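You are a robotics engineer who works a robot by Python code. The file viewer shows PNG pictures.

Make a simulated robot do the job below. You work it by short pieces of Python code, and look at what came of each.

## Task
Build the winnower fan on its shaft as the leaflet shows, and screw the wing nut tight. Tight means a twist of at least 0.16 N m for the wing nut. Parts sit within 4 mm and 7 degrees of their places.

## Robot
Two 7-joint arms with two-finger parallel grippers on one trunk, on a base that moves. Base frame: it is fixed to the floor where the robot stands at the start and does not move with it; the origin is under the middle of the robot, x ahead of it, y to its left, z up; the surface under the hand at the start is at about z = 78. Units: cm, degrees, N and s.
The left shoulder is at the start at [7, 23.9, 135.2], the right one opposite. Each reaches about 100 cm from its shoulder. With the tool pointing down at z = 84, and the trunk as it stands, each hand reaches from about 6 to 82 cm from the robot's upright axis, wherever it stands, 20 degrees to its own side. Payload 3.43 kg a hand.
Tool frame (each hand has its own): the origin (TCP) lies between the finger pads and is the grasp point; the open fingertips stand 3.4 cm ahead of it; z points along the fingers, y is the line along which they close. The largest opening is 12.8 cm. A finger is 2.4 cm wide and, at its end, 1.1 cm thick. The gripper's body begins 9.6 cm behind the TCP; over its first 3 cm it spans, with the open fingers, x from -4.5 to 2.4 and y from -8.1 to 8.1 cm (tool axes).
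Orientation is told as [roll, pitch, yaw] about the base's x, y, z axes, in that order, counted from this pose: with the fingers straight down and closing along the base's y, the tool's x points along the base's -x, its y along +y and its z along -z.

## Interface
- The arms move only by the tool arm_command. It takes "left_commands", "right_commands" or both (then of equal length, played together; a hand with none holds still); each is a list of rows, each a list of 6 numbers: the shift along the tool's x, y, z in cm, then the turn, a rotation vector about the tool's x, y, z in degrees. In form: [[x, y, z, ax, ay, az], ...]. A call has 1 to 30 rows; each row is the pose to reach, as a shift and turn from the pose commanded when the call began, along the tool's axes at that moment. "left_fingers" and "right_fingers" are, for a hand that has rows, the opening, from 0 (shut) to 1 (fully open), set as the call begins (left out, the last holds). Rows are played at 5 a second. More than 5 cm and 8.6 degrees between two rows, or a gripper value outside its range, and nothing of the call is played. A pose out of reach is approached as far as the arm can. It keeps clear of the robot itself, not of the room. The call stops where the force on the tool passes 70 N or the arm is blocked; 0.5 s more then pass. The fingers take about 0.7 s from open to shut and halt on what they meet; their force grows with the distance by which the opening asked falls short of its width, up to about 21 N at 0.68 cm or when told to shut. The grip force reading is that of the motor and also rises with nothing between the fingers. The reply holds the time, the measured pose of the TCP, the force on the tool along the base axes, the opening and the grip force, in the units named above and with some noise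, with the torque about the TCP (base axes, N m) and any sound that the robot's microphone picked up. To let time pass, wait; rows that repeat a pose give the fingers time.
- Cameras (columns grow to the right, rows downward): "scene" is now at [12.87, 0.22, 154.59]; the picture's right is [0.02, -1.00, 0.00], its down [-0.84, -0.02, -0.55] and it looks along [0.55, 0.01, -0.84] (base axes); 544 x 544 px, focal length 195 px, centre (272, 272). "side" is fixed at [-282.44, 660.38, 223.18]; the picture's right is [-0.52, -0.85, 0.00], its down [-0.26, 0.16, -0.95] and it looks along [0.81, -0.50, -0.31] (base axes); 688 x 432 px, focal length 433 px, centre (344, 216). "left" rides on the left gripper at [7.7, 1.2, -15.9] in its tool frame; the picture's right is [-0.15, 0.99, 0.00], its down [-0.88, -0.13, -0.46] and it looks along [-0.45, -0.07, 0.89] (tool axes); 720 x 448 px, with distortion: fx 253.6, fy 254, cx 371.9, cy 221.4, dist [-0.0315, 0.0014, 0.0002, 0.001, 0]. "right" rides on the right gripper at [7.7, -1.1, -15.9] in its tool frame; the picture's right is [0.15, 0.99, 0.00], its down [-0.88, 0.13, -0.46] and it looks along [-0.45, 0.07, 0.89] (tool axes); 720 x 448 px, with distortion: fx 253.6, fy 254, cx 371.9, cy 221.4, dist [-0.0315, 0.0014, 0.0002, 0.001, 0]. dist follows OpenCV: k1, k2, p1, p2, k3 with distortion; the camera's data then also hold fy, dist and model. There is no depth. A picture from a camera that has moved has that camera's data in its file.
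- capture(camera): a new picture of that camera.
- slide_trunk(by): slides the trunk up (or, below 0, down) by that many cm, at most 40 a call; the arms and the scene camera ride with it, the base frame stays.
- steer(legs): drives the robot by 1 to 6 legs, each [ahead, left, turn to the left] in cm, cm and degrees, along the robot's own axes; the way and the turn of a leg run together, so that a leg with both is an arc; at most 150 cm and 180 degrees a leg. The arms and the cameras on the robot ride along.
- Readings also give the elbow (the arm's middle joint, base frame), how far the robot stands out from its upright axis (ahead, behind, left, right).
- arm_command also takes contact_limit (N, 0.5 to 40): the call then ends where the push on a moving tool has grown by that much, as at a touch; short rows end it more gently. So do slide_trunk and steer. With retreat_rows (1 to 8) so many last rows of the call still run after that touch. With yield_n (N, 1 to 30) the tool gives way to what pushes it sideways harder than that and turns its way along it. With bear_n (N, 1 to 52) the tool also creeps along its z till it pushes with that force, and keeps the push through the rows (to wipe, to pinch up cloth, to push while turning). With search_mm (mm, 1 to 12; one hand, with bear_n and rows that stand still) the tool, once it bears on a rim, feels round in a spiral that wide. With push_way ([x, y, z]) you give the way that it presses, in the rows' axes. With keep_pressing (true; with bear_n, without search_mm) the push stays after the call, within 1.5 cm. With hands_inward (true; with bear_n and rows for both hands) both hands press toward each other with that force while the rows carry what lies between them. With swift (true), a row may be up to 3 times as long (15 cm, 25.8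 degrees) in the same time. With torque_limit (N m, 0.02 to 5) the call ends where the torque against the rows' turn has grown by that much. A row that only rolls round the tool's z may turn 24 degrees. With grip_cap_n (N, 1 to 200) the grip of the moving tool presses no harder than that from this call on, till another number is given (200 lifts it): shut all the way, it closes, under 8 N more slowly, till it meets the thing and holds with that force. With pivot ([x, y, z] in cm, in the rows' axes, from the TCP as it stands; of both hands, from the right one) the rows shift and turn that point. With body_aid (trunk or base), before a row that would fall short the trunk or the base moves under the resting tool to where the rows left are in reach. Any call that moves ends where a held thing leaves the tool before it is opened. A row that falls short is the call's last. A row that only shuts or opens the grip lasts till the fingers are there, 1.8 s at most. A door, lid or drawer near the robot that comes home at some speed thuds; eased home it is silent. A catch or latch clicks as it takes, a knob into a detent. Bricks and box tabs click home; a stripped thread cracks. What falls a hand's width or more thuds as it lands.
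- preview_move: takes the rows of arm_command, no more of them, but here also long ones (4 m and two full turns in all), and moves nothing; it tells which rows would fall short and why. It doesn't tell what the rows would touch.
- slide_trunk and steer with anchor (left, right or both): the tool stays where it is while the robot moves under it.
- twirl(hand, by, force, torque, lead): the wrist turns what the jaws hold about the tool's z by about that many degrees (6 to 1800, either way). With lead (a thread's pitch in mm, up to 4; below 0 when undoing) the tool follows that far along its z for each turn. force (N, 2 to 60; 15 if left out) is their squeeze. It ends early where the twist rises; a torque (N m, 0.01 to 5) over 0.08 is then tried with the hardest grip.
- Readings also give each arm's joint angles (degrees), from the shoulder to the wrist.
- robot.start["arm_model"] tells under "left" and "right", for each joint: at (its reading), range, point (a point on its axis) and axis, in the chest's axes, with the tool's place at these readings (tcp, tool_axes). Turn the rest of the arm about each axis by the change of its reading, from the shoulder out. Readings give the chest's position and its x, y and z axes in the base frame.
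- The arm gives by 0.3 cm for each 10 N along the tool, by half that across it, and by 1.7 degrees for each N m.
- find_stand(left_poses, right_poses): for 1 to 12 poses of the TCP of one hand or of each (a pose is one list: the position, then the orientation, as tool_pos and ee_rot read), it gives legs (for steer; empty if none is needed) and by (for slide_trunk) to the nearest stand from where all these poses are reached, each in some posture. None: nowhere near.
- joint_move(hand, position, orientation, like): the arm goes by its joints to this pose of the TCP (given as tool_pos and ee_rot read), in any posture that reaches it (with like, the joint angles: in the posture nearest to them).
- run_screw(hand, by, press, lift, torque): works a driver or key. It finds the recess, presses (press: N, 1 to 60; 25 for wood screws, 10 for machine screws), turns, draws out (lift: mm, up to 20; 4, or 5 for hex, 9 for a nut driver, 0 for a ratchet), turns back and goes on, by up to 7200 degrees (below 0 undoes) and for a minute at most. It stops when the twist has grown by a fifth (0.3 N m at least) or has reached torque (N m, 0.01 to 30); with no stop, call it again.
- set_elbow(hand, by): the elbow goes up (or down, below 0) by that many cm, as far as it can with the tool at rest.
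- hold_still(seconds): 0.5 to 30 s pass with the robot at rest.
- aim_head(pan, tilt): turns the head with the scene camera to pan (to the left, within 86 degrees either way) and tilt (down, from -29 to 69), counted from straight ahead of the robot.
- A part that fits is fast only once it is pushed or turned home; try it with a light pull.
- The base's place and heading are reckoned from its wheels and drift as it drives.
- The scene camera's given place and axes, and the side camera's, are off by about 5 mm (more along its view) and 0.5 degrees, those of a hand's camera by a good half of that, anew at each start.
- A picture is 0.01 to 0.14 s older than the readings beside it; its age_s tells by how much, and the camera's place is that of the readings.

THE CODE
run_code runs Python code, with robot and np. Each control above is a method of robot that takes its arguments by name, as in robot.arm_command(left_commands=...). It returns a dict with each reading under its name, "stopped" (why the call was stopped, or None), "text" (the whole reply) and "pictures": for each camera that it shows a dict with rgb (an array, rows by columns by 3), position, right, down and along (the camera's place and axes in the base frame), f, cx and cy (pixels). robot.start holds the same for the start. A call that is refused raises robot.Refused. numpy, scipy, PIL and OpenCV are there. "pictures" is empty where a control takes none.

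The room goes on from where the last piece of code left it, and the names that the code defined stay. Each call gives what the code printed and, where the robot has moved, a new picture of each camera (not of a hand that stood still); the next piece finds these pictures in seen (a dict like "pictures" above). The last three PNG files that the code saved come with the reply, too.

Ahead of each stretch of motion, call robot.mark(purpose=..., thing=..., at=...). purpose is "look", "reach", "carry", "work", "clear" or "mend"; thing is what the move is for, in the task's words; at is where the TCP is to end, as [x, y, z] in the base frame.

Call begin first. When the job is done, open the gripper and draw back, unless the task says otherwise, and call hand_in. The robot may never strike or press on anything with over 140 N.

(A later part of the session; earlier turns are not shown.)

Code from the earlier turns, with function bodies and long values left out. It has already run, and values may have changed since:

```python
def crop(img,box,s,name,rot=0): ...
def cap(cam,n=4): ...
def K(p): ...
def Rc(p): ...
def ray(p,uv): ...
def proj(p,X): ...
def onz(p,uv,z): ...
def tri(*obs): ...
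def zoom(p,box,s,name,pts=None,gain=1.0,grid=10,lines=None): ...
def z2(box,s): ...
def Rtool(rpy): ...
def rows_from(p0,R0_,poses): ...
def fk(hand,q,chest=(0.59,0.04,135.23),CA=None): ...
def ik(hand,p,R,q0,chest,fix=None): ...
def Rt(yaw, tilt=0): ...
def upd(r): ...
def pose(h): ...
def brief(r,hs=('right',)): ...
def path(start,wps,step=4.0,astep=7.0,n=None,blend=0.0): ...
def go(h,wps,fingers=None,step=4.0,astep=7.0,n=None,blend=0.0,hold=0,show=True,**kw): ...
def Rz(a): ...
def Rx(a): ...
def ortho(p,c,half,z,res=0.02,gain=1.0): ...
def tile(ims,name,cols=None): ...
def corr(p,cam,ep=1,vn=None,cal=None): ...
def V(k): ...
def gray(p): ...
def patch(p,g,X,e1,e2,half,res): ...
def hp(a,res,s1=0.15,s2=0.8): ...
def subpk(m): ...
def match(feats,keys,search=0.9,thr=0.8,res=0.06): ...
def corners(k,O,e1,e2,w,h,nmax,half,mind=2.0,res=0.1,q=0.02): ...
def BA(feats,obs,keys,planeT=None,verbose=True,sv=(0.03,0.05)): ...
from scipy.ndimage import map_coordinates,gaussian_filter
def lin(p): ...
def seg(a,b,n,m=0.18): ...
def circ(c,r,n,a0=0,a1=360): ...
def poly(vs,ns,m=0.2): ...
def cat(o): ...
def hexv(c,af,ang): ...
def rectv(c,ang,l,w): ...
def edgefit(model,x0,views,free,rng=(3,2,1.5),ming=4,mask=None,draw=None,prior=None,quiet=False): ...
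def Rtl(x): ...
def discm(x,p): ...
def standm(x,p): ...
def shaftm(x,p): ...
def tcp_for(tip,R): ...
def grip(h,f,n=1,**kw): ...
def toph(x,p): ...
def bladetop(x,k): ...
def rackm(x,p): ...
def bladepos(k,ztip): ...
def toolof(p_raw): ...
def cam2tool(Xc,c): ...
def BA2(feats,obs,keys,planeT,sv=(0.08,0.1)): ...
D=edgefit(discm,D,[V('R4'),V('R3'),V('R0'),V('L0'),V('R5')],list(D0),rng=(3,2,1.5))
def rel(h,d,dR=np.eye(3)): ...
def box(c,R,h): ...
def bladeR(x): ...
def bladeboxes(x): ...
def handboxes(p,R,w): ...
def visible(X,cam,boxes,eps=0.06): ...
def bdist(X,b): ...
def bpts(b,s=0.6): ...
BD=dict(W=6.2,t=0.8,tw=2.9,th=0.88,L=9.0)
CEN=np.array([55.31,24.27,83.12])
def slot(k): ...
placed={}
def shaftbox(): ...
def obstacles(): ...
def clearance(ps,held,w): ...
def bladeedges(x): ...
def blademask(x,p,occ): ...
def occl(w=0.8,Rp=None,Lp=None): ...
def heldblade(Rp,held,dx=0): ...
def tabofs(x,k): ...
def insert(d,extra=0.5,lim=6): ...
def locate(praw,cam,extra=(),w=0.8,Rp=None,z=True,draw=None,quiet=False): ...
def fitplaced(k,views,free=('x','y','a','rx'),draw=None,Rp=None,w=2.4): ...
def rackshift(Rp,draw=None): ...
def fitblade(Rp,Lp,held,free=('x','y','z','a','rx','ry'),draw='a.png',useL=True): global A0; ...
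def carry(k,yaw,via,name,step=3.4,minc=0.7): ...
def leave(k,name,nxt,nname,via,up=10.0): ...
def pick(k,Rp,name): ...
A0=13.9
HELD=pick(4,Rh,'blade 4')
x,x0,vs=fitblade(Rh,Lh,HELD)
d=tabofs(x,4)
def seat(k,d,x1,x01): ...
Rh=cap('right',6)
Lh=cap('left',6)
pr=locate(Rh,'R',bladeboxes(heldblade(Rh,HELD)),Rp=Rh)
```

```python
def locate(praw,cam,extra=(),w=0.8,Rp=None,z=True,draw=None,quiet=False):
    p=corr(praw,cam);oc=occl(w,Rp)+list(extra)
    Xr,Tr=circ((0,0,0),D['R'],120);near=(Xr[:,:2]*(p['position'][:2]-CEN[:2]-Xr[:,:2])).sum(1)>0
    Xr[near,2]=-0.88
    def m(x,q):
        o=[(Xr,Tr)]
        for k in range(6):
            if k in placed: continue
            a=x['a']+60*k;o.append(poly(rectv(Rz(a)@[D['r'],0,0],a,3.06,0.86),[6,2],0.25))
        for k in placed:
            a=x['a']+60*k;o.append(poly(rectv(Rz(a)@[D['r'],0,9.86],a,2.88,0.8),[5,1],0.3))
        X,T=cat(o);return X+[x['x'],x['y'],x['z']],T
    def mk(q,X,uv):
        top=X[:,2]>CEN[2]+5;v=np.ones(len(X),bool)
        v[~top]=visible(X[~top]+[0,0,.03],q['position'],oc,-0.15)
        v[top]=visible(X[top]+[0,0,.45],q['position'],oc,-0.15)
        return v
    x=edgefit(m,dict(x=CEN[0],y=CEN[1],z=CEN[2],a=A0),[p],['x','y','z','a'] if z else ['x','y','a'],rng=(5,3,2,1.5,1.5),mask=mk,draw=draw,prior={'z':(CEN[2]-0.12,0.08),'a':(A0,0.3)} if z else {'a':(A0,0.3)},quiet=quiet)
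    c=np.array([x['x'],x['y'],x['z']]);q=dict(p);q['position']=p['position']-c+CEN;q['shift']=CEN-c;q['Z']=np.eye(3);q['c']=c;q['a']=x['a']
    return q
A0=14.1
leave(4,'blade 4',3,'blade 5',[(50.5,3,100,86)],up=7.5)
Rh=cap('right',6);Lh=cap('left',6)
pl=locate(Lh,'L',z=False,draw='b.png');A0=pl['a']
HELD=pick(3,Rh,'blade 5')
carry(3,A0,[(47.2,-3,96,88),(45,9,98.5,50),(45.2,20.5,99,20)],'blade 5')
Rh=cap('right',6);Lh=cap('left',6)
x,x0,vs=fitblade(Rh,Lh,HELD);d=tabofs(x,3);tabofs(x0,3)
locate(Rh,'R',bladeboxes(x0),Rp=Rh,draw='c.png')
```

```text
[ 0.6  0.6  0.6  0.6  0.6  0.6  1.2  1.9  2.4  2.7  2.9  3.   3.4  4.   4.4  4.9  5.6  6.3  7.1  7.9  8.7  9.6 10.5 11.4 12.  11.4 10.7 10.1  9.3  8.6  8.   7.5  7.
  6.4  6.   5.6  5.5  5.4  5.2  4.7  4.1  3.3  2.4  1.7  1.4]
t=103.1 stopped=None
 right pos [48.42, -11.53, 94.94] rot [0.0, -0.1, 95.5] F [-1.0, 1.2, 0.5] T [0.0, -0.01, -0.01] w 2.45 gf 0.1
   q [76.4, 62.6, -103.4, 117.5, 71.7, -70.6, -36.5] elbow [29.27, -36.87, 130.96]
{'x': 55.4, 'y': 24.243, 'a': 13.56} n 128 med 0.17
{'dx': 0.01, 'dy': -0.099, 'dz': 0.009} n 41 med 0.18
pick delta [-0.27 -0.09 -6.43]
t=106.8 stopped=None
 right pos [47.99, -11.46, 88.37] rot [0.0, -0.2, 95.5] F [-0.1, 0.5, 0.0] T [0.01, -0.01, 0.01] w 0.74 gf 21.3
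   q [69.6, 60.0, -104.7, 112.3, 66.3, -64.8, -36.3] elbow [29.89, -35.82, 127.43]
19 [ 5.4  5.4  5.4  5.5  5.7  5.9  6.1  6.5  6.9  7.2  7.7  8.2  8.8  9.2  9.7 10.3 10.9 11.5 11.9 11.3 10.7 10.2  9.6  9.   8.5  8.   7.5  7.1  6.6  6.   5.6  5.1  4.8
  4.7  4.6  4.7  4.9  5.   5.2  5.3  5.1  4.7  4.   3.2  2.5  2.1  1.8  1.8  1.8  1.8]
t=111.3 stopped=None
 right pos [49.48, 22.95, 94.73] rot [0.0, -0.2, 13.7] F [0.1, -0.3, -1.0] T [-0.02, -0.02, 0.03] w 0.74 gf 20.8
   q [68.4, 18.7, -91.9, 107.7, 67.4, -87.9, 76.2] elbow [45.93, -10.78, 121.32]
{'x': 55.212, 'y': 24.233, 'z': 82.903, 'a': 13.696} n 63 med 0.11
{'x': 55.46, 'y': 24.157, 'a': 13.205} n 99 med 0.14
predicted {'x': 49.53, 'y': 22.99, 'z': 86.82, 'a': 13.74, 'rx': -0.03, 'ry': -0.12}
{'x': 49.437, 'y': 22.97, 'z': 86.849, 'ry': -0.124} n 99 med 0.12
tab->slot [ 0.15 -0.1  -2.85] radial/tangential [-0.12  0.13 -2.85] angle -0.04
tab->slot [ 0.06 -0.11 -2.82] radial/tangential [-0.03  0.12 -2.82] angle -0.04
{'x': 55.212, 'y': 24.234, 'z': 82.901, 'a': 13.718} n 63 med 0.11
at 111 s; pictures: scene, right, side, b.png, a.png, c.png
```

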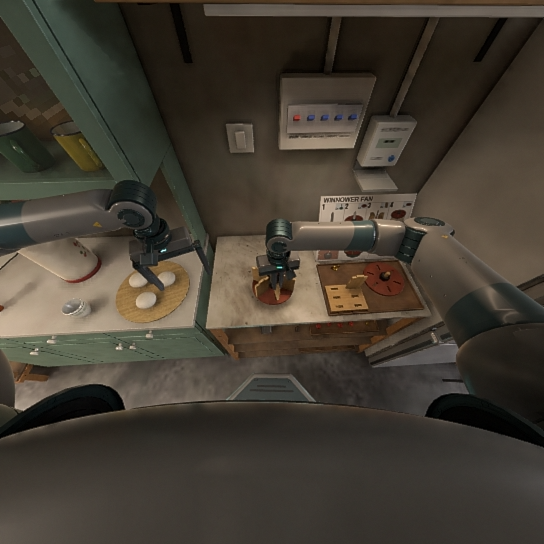

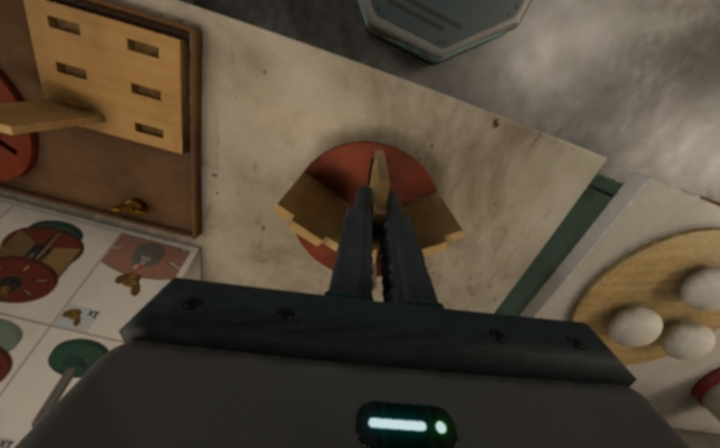

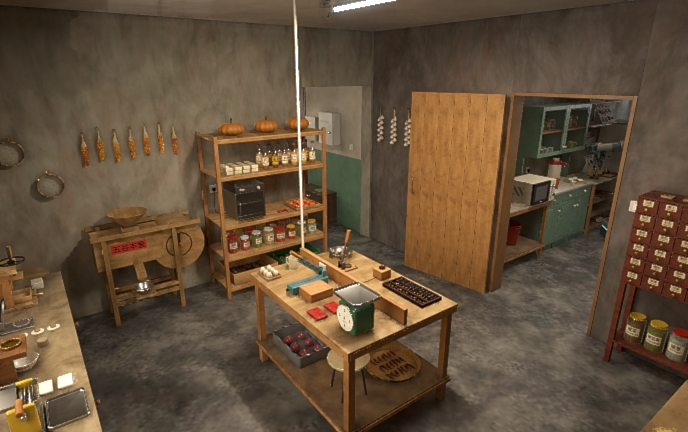

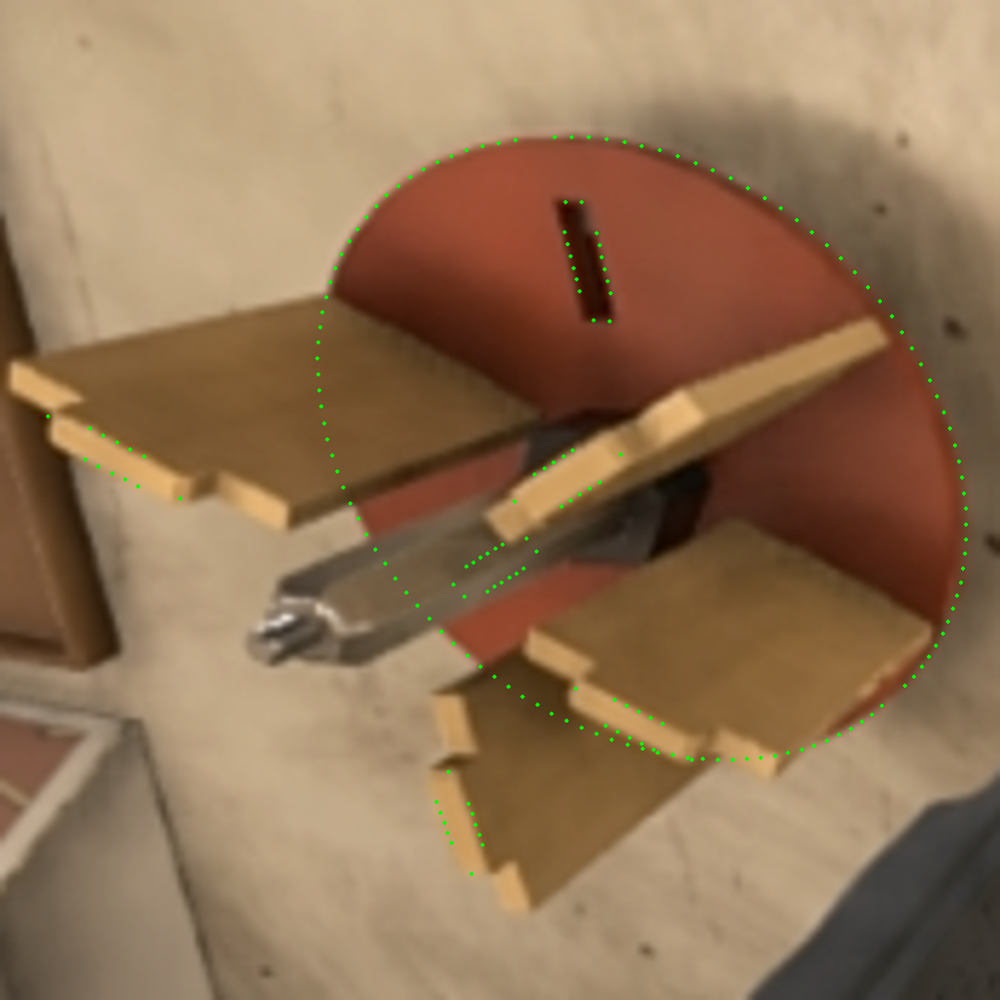

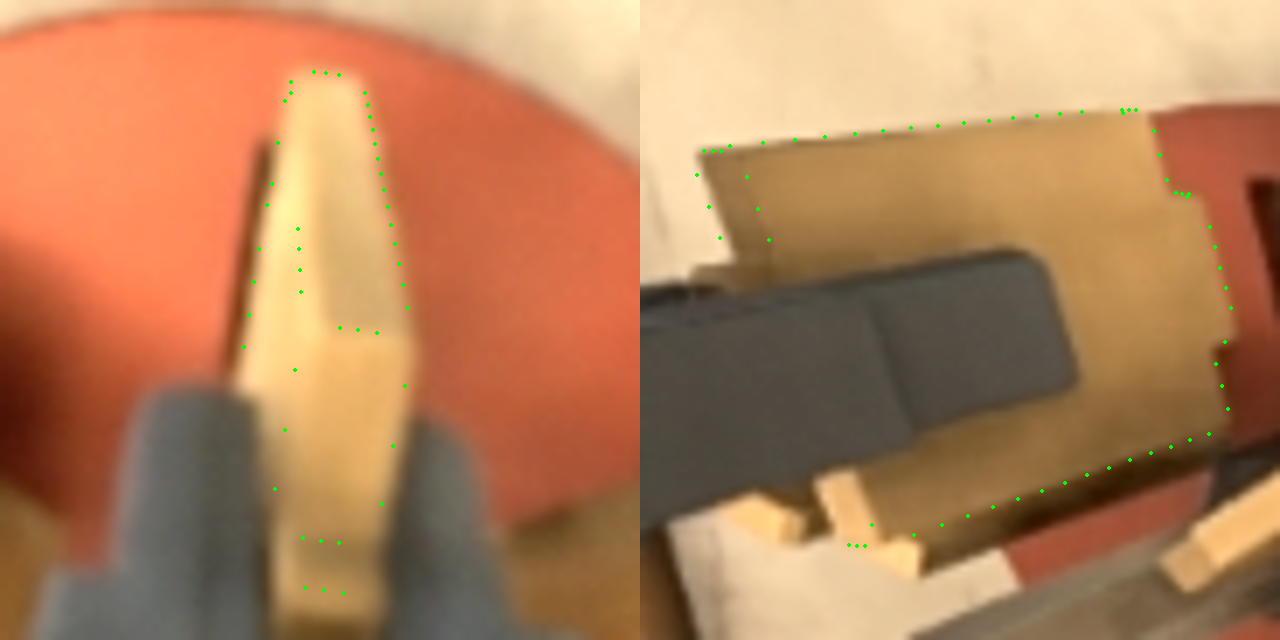

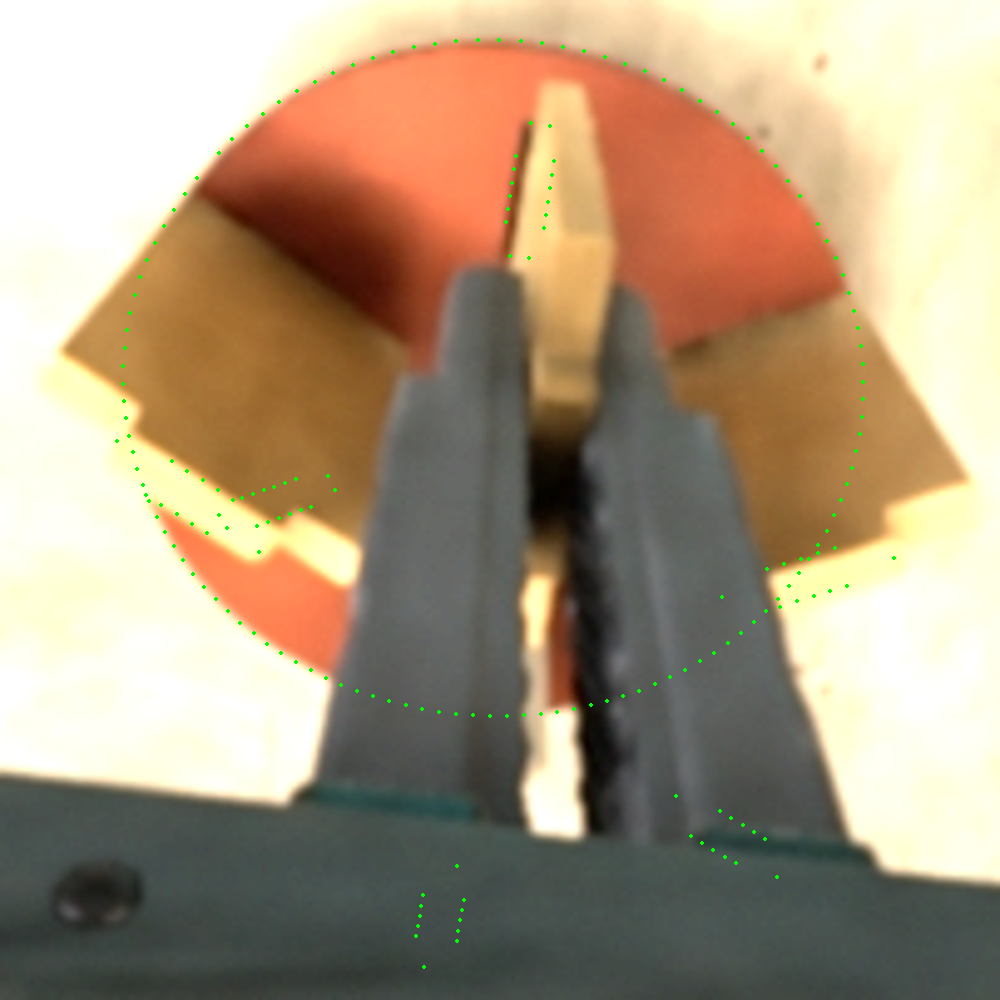

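```python
short=seat(3,d,x,x0)
Rh=cap('right',6);Lh=cap('left',6)
pr=locate(Rh,'R',bladeboxes(heldblade(Rh,HELD)),Rp=Rh);print('shoulder z',heldblade(Rh,HELD)['z']+pr['shift'][2])
zoom(Lh,(110,90,290,250),5,'b.png',gain=1.3)
```

```text
{'x': 55.329, 'y': 24.35, 'z': 83.037, 'a': 13.829} n 52 med 0.12
{'x': 55.457, 'y': 24.146, 'a': 13.131} n 85 med 0.11
predicted {'x': 49.64, 'y': 22.7, 'z': 84.55, 'a': 13.53, 'rx': 0.03, 'ry': -0.19}
{'x': 49.555, 'y': 22.704, 'z': 84.551, 'ry': -0.157} n 99 med 0.15
tab->slot [ 0.03  0.16 -0.55] radial/tangential [-0.07 -0.14 -0.55] angle 0.3
tab->slot [-0.05  0.16 -0.55] radial/tangential [ 0.01 -0.17 -0.55] angle 0.3
by prediction [ 0.04  0.18 -0.55]
t=116.6 stopped=stopped in row 12 (right hand): the force on the tool changed by as much as was asked; the commanded pose now lies on the row's line, as far along as the tool got
 right pos [49.61, 22.96, 91.34] rot [0.0, -0.1, 13.6] F [0.3, 0.1, 0.0] T [0.02, 0.0, -0.03] w 0.74 gf 21.5
   q [65.5, 18.4, -93.2, 104.8, 64.3, -85.6, 74.7] elbow [45.08, -10.42, 119.5]
TCP z 91.34 expected 91.35
{'x': 55.335, 'y': 24.361, 'z': 83.058, 'a': 13.874} n 46 med 0.14
shoulder z 83.20712442613748
at 117 s; pictures: scene, right, side, a.png, b.png
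```

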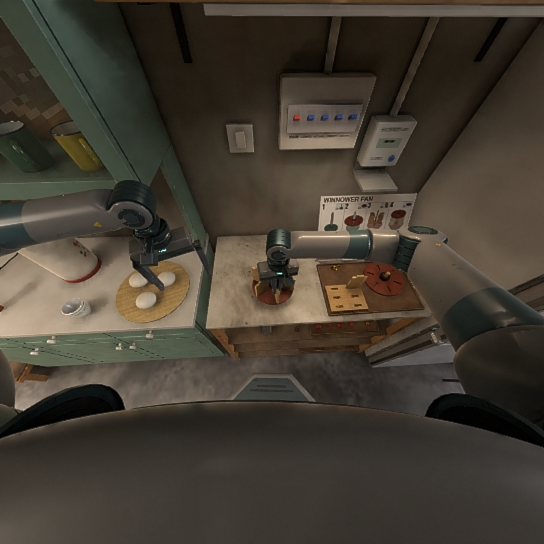

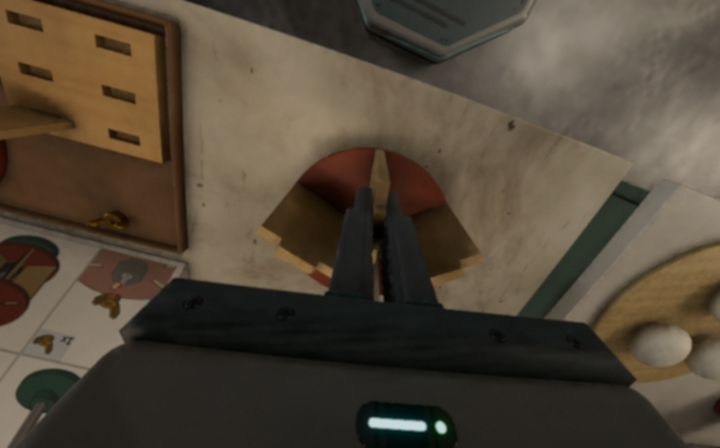

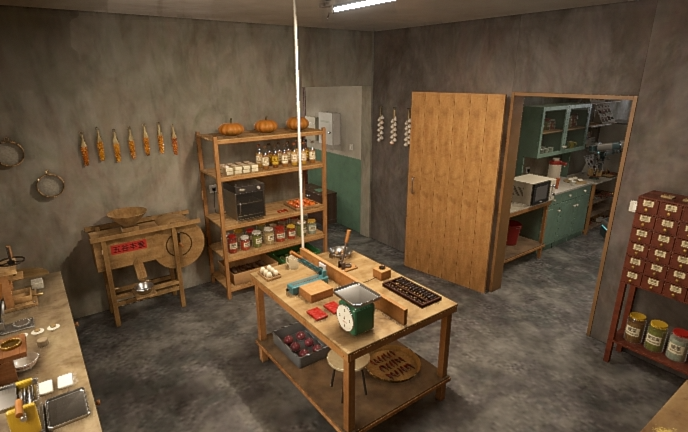

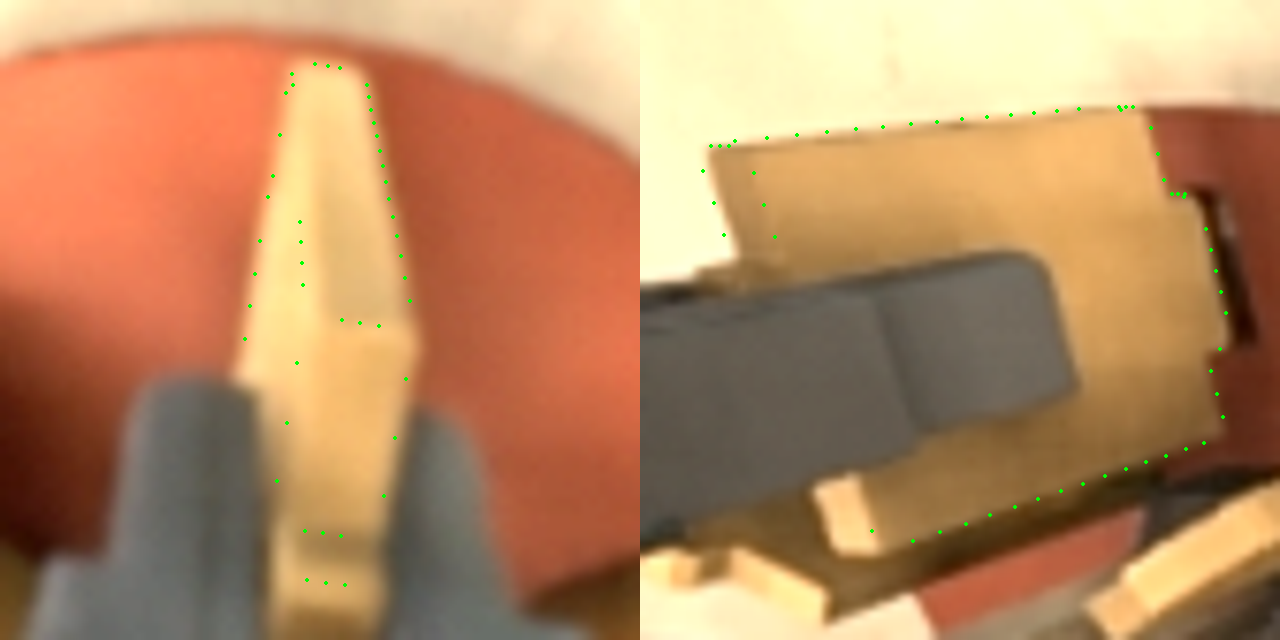

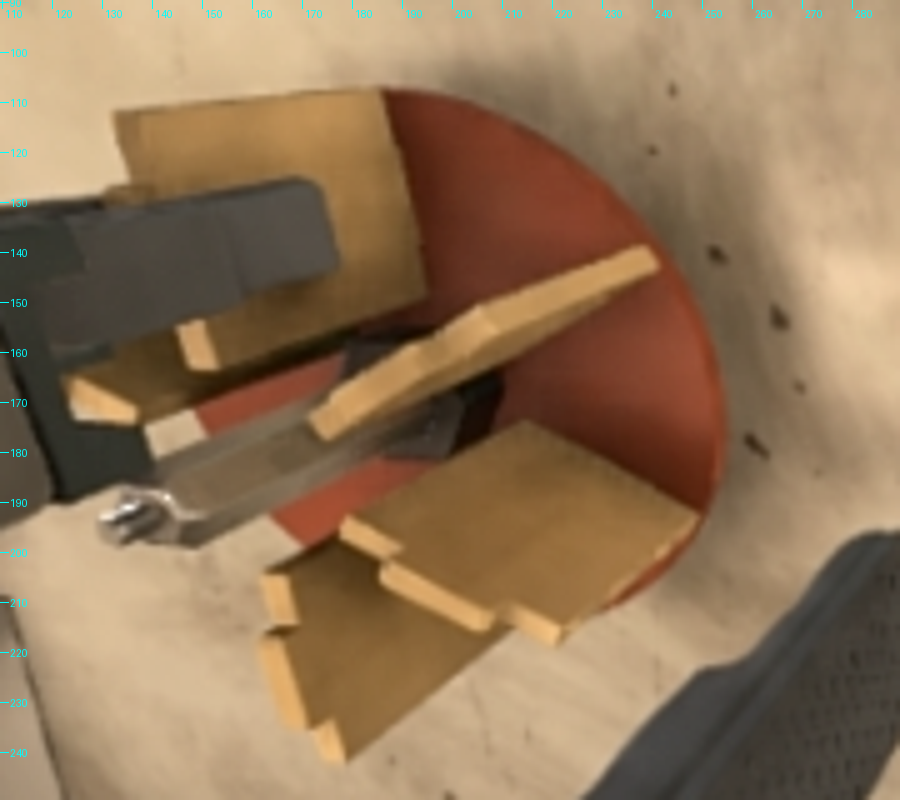

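```python
A0=13.85
leave(3,'blade 5',5,'blade 6',[(51,8,101,48),(55.5,-5,100.5,82)],up=8.5)
Rh=cap('right',6);Lh=cap('left',6)
Rnut=Rh
zoom(Lh,(110,90,290,250),5,'b.png',gain=1.3)
HELD=pick(5,Rh,'blade 6')
Rnut2=cap('right',8)
carry(5,A0+120,[(57.5,-2,96,101),(61,8,98.5,120),(62,16.5,99,132)],'blade 6')
Rh=cap('right',6);Lh=cap('left',6)
x,x0,vs=fitblade(Rh,Lh,HELD);d=tabofs(x,5);tabofs(x0,5)
locate(Rh,'R',bladeboxes(x0),Rp=Rh,draw='c.png')
```

```text
[ 0.7  0.7  0.7  0.7  0.7  1.7  2.6  3.2  3.5  3.6  3.8  3.9  4.1  4.4  4.6  4.9  5.3  5.8  6.2  6.8  7.4  8.1  8.8  9.5 10.2 11.  11.7 11.  10.4  9.8  9.3  8.8  8.4
  8.   7.5  7.   6.6  6.2  5.9  5.5  4.9  4.   2.8  1.8  1.4]
t=121.9 stopped=None
 right pos [56.37, -10.79, 94.74] rot [-0.1, 0.3, 95.9] F [-0.6, 0.0, 1.0] T [-0.03, -0.02, 0.0] w 2.47 gf 0.1
   q [73.3, 55.3, -95.2, 103.5, 75.5, -74.1, -44.9] elbow [33.13, -33.29, 128.83]
{'dx': -0.043, 'dy': -0.097, 'dz': -0.004} n 18 med 0.13
pick delta [ 0.05 -0.03 -6.23]
t=125.3 stopped=None
 right pos [56.72, -10.92, 88.56] rot [0.0, 0.2, 95.9] F [0.7, -0.2, -1.0] T [0.0, 0.0, 0.02] w 0.73 gf 21.2
   q [69.1, 52.7, -97.7, 98.1, 72.7, -68.2, -45.9] elbow [34.04, -32.54, 125.8]
15 [22.9 23.1 23.3 23.4 23.1 22.7 22.  21.3 20.5 19.8 19.  18.3 17.5 16.8 16.  15.3 14.6 13.9 13.2 12.5 11.9 11.3 10.7 10.1  9.6  9.1  8.6  8.2  7.7  7.3  7.   6.6  6.4
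  6.2  6.   5.9  5.7  5.5  5.1  4.7  4.1  3.4  2.6  2.   1.6  1.4  1.3  1.3  1.3  1.3]
t=129.5 stopped=None
 right pos [59.34, 19.88, 95.28] rot [-0.2, 0.0, 133.6] F [0.1, -0.3, -0.9] T [0.01, 0.02, -0.02] w 0.73 gf 21.4
   q [76.4, 19.3, -97.4, 92.4, 76.2, -78.5, -58.0] elbow [47.52, -11.13, 126.46]
{'x': 55.312, 'y': 24.183, 'z': 82.967, 'a': 13.643} n 52 med 0.08
{'x': 55.298, 'y': 24.326, 'a': 13.407} n 103 med 0.16
predicted {'x': 59.4, 'y': 20.04, 'z': 87.05, 'a': 133.51, 'rx': -0.18, 'ry': -0.05}
{'x': 59.318, 'y': 20.073, 'z': 86.787, 'ry': -0.246} n 63 med 0.2
tab->slot [ 0.06 -0.07 -2.79] radial/tangential [ 0.09 -0.01 -2.79] angle 0.13
tab->slot [-0.03 -0.03 -3.05] radial/tangential [ 0.   -0.04 -3.05] angle 0.13
{'x': 55.314, 'y': 24.183, 'z': 82.983, 'a': 13.543} n 52 med 0.07
at 129 s; pictures: scene, right, side, b.png, a.png, c.png
```

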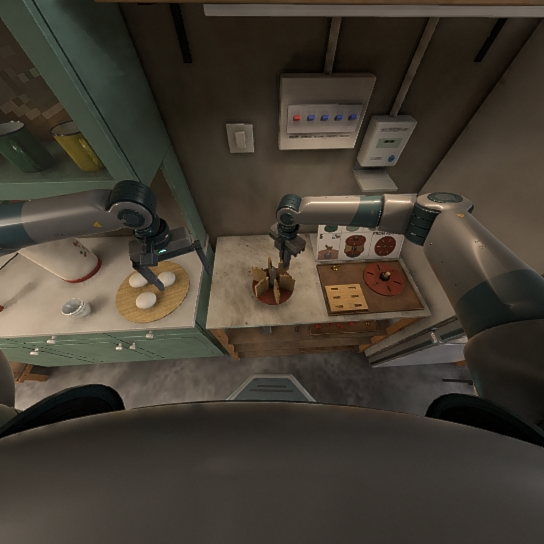

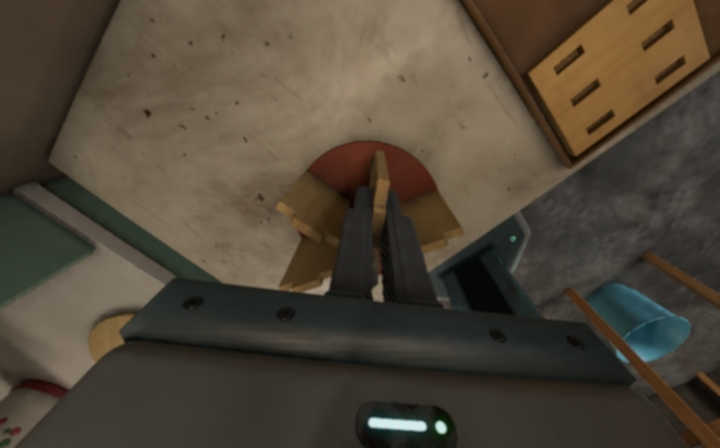

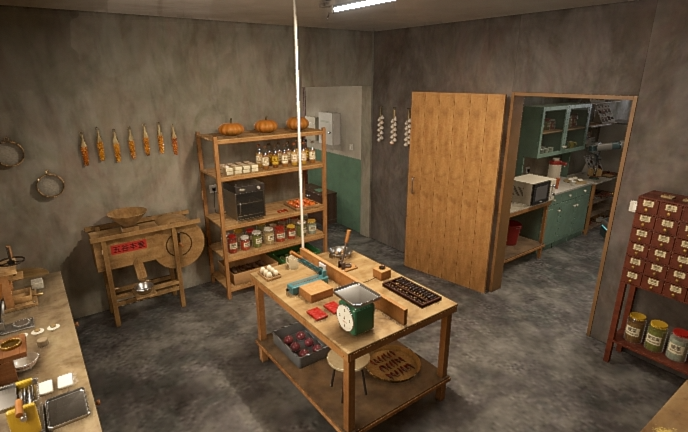

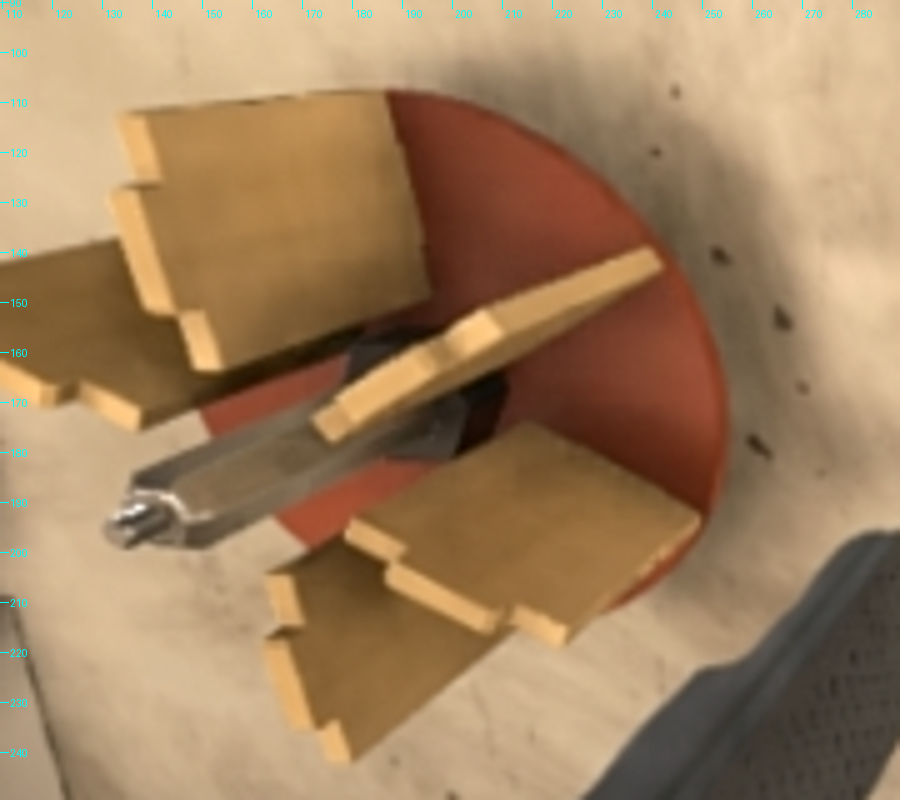

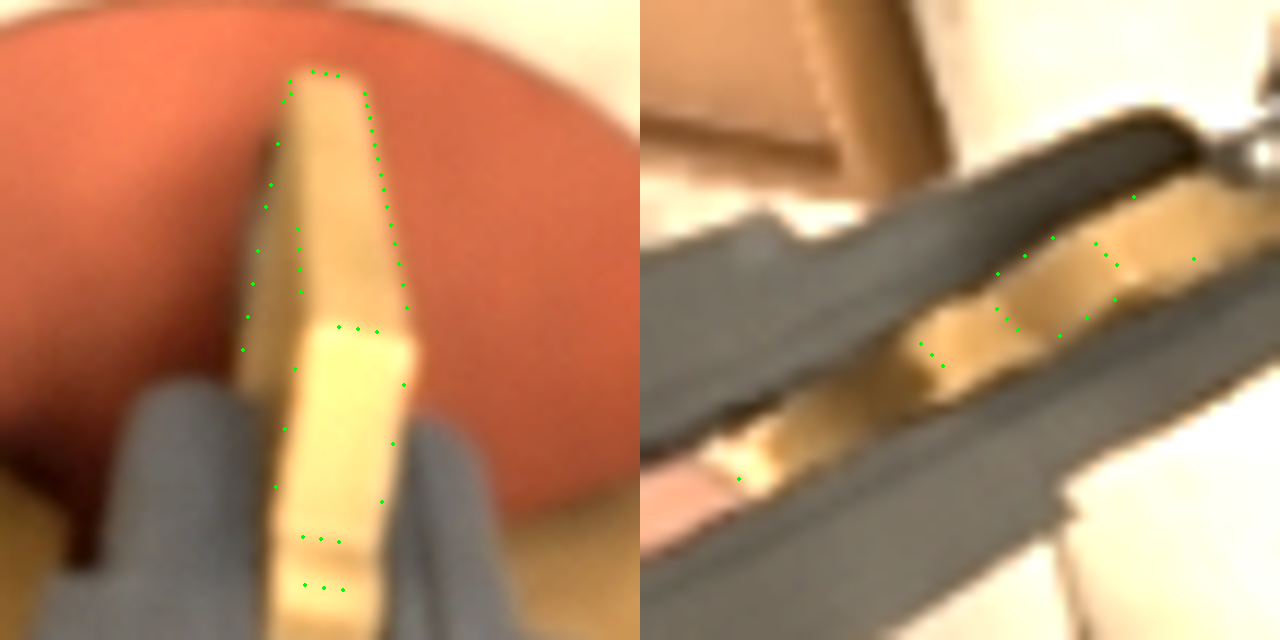

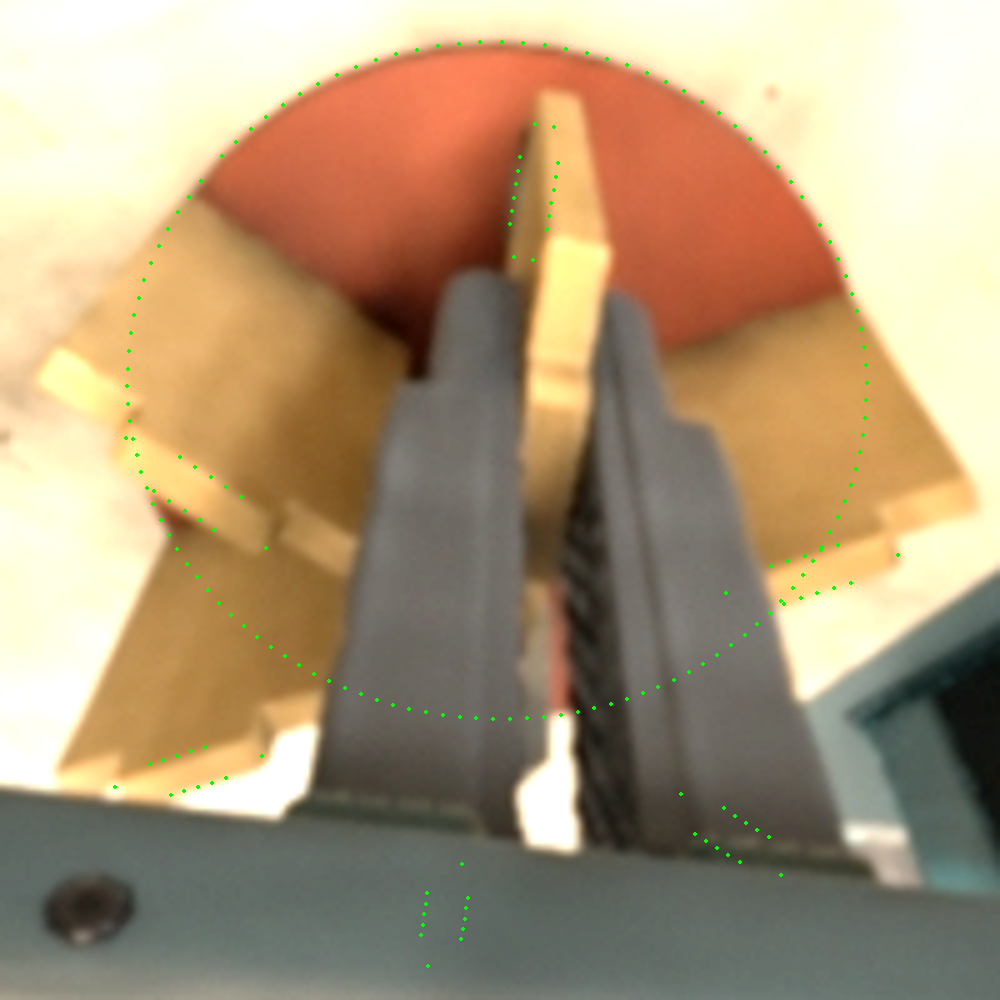

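```python
d[2]=-2.9
short=seat(5,d,x,x0)
Rh=cap('right',6);Lh=cap('left',6)
pr=locate(Rh,'R',bladeboxes(heldblade(Rh,HELD)),Rp=Rh);print('shoulder z',heldblade(Rh,HELD)['z']+pr['shift'][2])
zoom(Lh,(80,90,290,250),5,'b.png',gain=1.3)
```

```text
{'x': 55.345, 'y': 24.311, 'z': 83.047, 'a': 13.754} n 51 med 0.07
{'x': 55.297, 'y': 24.34, 'a': 13.41} n 104 med 0.15
predicted {'x': 59.43, 'y': 20.07, 'z': 84.61, 'a': 133.5, 'rx': -0.2, 'ry': -0.02}
{'x': 59.37, 'y': 20.091, 'z': 84.502, 'ry': -0.377} n 48 med 0.17
tab->slot [ 0.01 -0.08 -0.5 ] radial/tangential [ 0.07 -0.05 -0.5 ] angle 0.25
tab->slot [-0.05 -0.05 -0.61] radial/tangential [ 0.   -0.07 -0.61] angle 0.25
by prediction [ 0.03 -0.09 -0.61]
t=133.5 stopped=stopped in row 10 (right hand): the force on the tool changed by as much as was asked; the commanded pose now lies on the row's line, as far along as the tool got
 right pos [59.38, 19.78, 91.62] rot [-0.2, 0.0, 133.6] F [0.5, -0.1, 0.8] T [0.0, 0.0, -0.03] w 0.73 gf 21.0
   q [73.4, 18.7, -98.4, 89.7, 73.7, -76.3, -59.2] elbow [47.04, -10.55, 123.96]
went down 1.22 seated at 1.44
TCP z 91.62 expected 91.54
{'x': 55.409, 'y': 24.179, 'z': 82.913, 'a': 13.007} n 44 med 0.09
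shoulder z 83.43569352177298
at 134 s; pictures: scene, right, side, a.png, b.png
```

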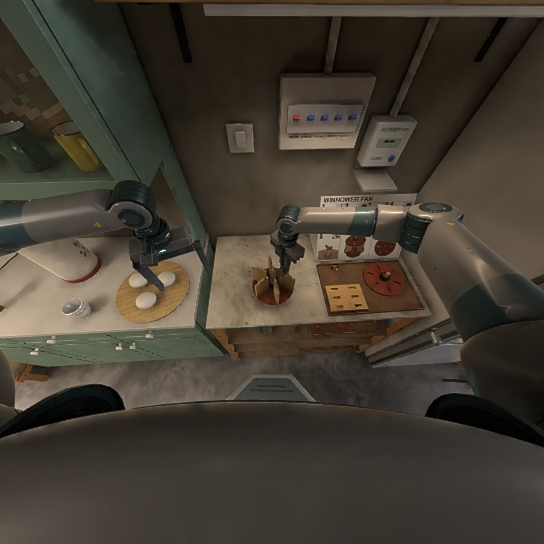

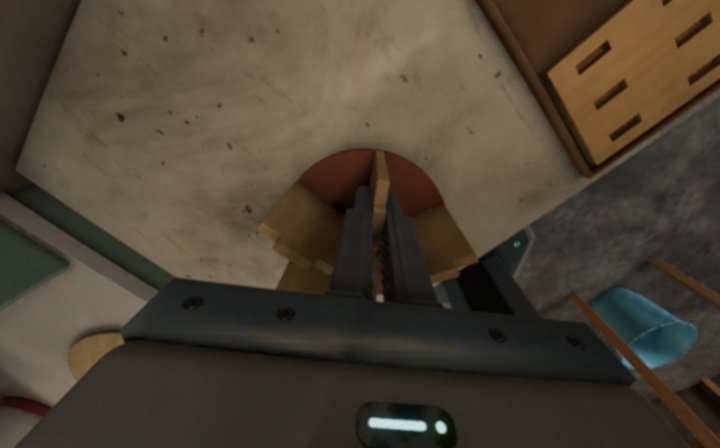

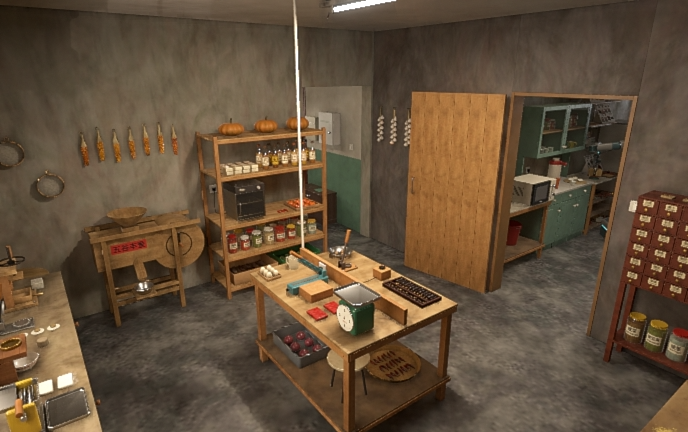

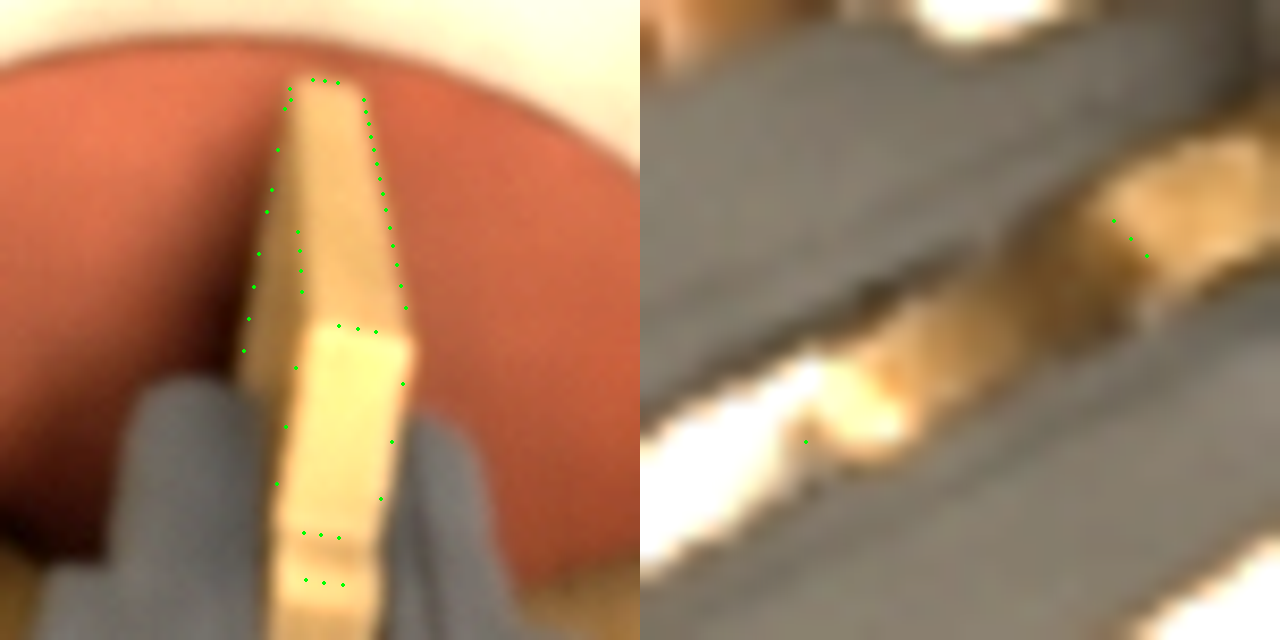

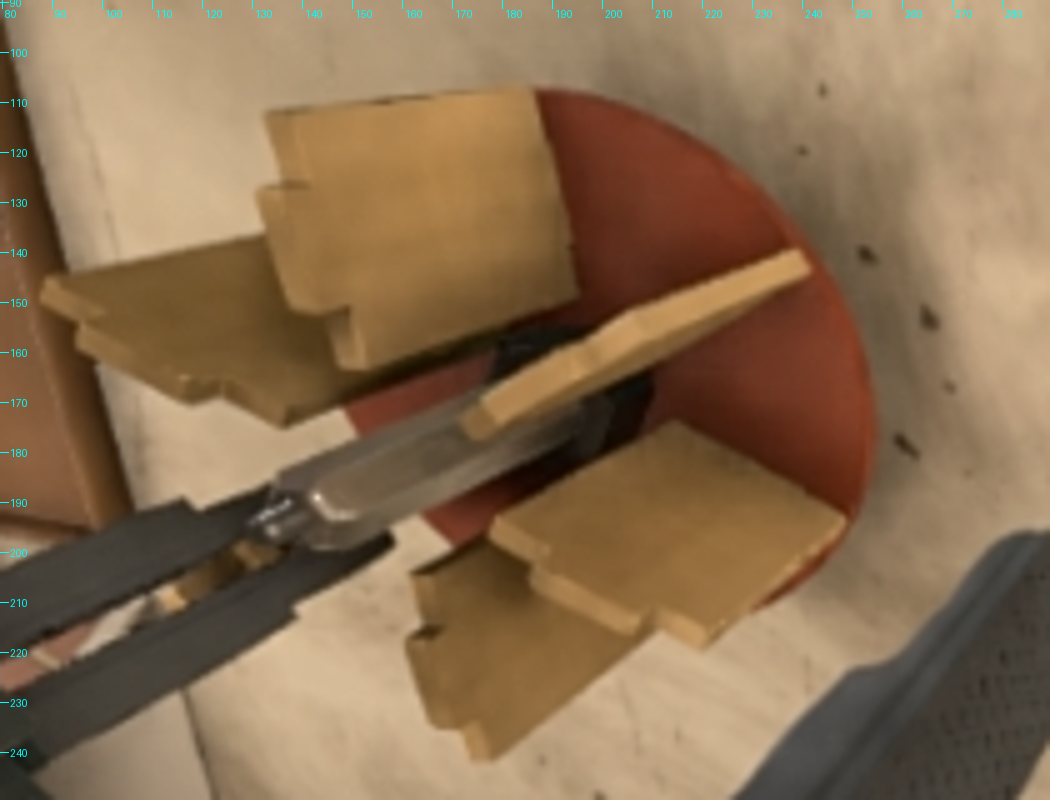

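```python
S3=corr(cap('scene',6),'S')
best=None
for a in range(-20,40,6):
    y=edgefit(discm,dict(D,z=79.83,a=a),[S3],['x','y','a'],rng=(2,1.5),quiet=True)
    X=np.array([[y['x'],y['y'],79.83]+Rz(y['a']+60*k)@[5.89,0,0] for k in range(6)]);uv=proj(S3,X)
    sc=map_coordinates(gray(S3),[uv[:,1],uv[:,0]],order=1).mean()
    if best is None or sc<best[0]: best=(sc,y)
D2=best[1];print(D2['x'],D2['y'],D2['a'])
a2=(D2['a']+20)%60-20
placed[5]=dict(BD,x=slot(5)[0],y=slot(5)[1],z=CEN[2],a=A0+300)
p0,R0_=pose('right')
robot.mark(purpose='clear',thing='blade 6',at=[float(v) for v in p0+[0,0,8]])
r=upd(robot.arm_command(right_commands=[[0.]*6],right_fingers=0.19))
Rg=Rt(a2+90,20);tip=np.array([62.4,-26.5,87.2]);pg=tcp_for(tip,Rg)
wps=[(p0+[0,0,7.5],R0_),(np.array([60.5,5,100.]),Rt(122,6))]
print(clearance(path((p0,R0_),wps,3.8,7,25,2.0),0,2.4))
r=go('right',wps,step=3.8,blend=2.0,show=False)
robot.mark(purpose='reach',thing='upper disc',at=[float(v) for v in pg-[0,0,6.5]])
r=go('right',[(pg+[0,1,4],Rg),(pg,Rg)],step=3.8,blend=2.5,fingers=0.46)
Rh=cap('right',6);Lf=cap('left',8);Sf=cap('scene',6)
D2=edgefit(discm,dict(D,x=62.4,y=-26.5,z=79.83,a=a2),[corr(Rh,'R')],['x','y','z','a'],rng=(5,3,2,1.5),draw='a.png')
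zoom(Lf,(80,90,290,250),5,'b.png',gain=1.3)
```

```text
62.3840384047369 -26.434043235694002 6.960514752700966
[ 0.6  0.6  0.6  0.6  0.6  0.6  1.1  1.8  2.3  2.6  2.8  2.8  3.   3.4  4.   4.5  5.2  5.9  6.7  7.6  8.4  9.4 10.3 11.  11.3]
t=139.8 stopped=None
 right pos [62.37, -25.27, 90.3] rot [0.0, 20.3, 97.0] F [-0.4, 0.4, 0.0] T [-0.01, 0.01, -0.01] w 5.84 gf 0.0
   q [73.5, 52.6, -102.2, 85.5, 62.9, -74.9, -54.2] elbow [34.48, -32.27, 127.96]
{'x': 62.368, 'y': -26.495, 'z': 79.754, 'a': 7.085} n 153 med 0.2
at 140 s; pictures: scene, right, side, a.png, b.png
```

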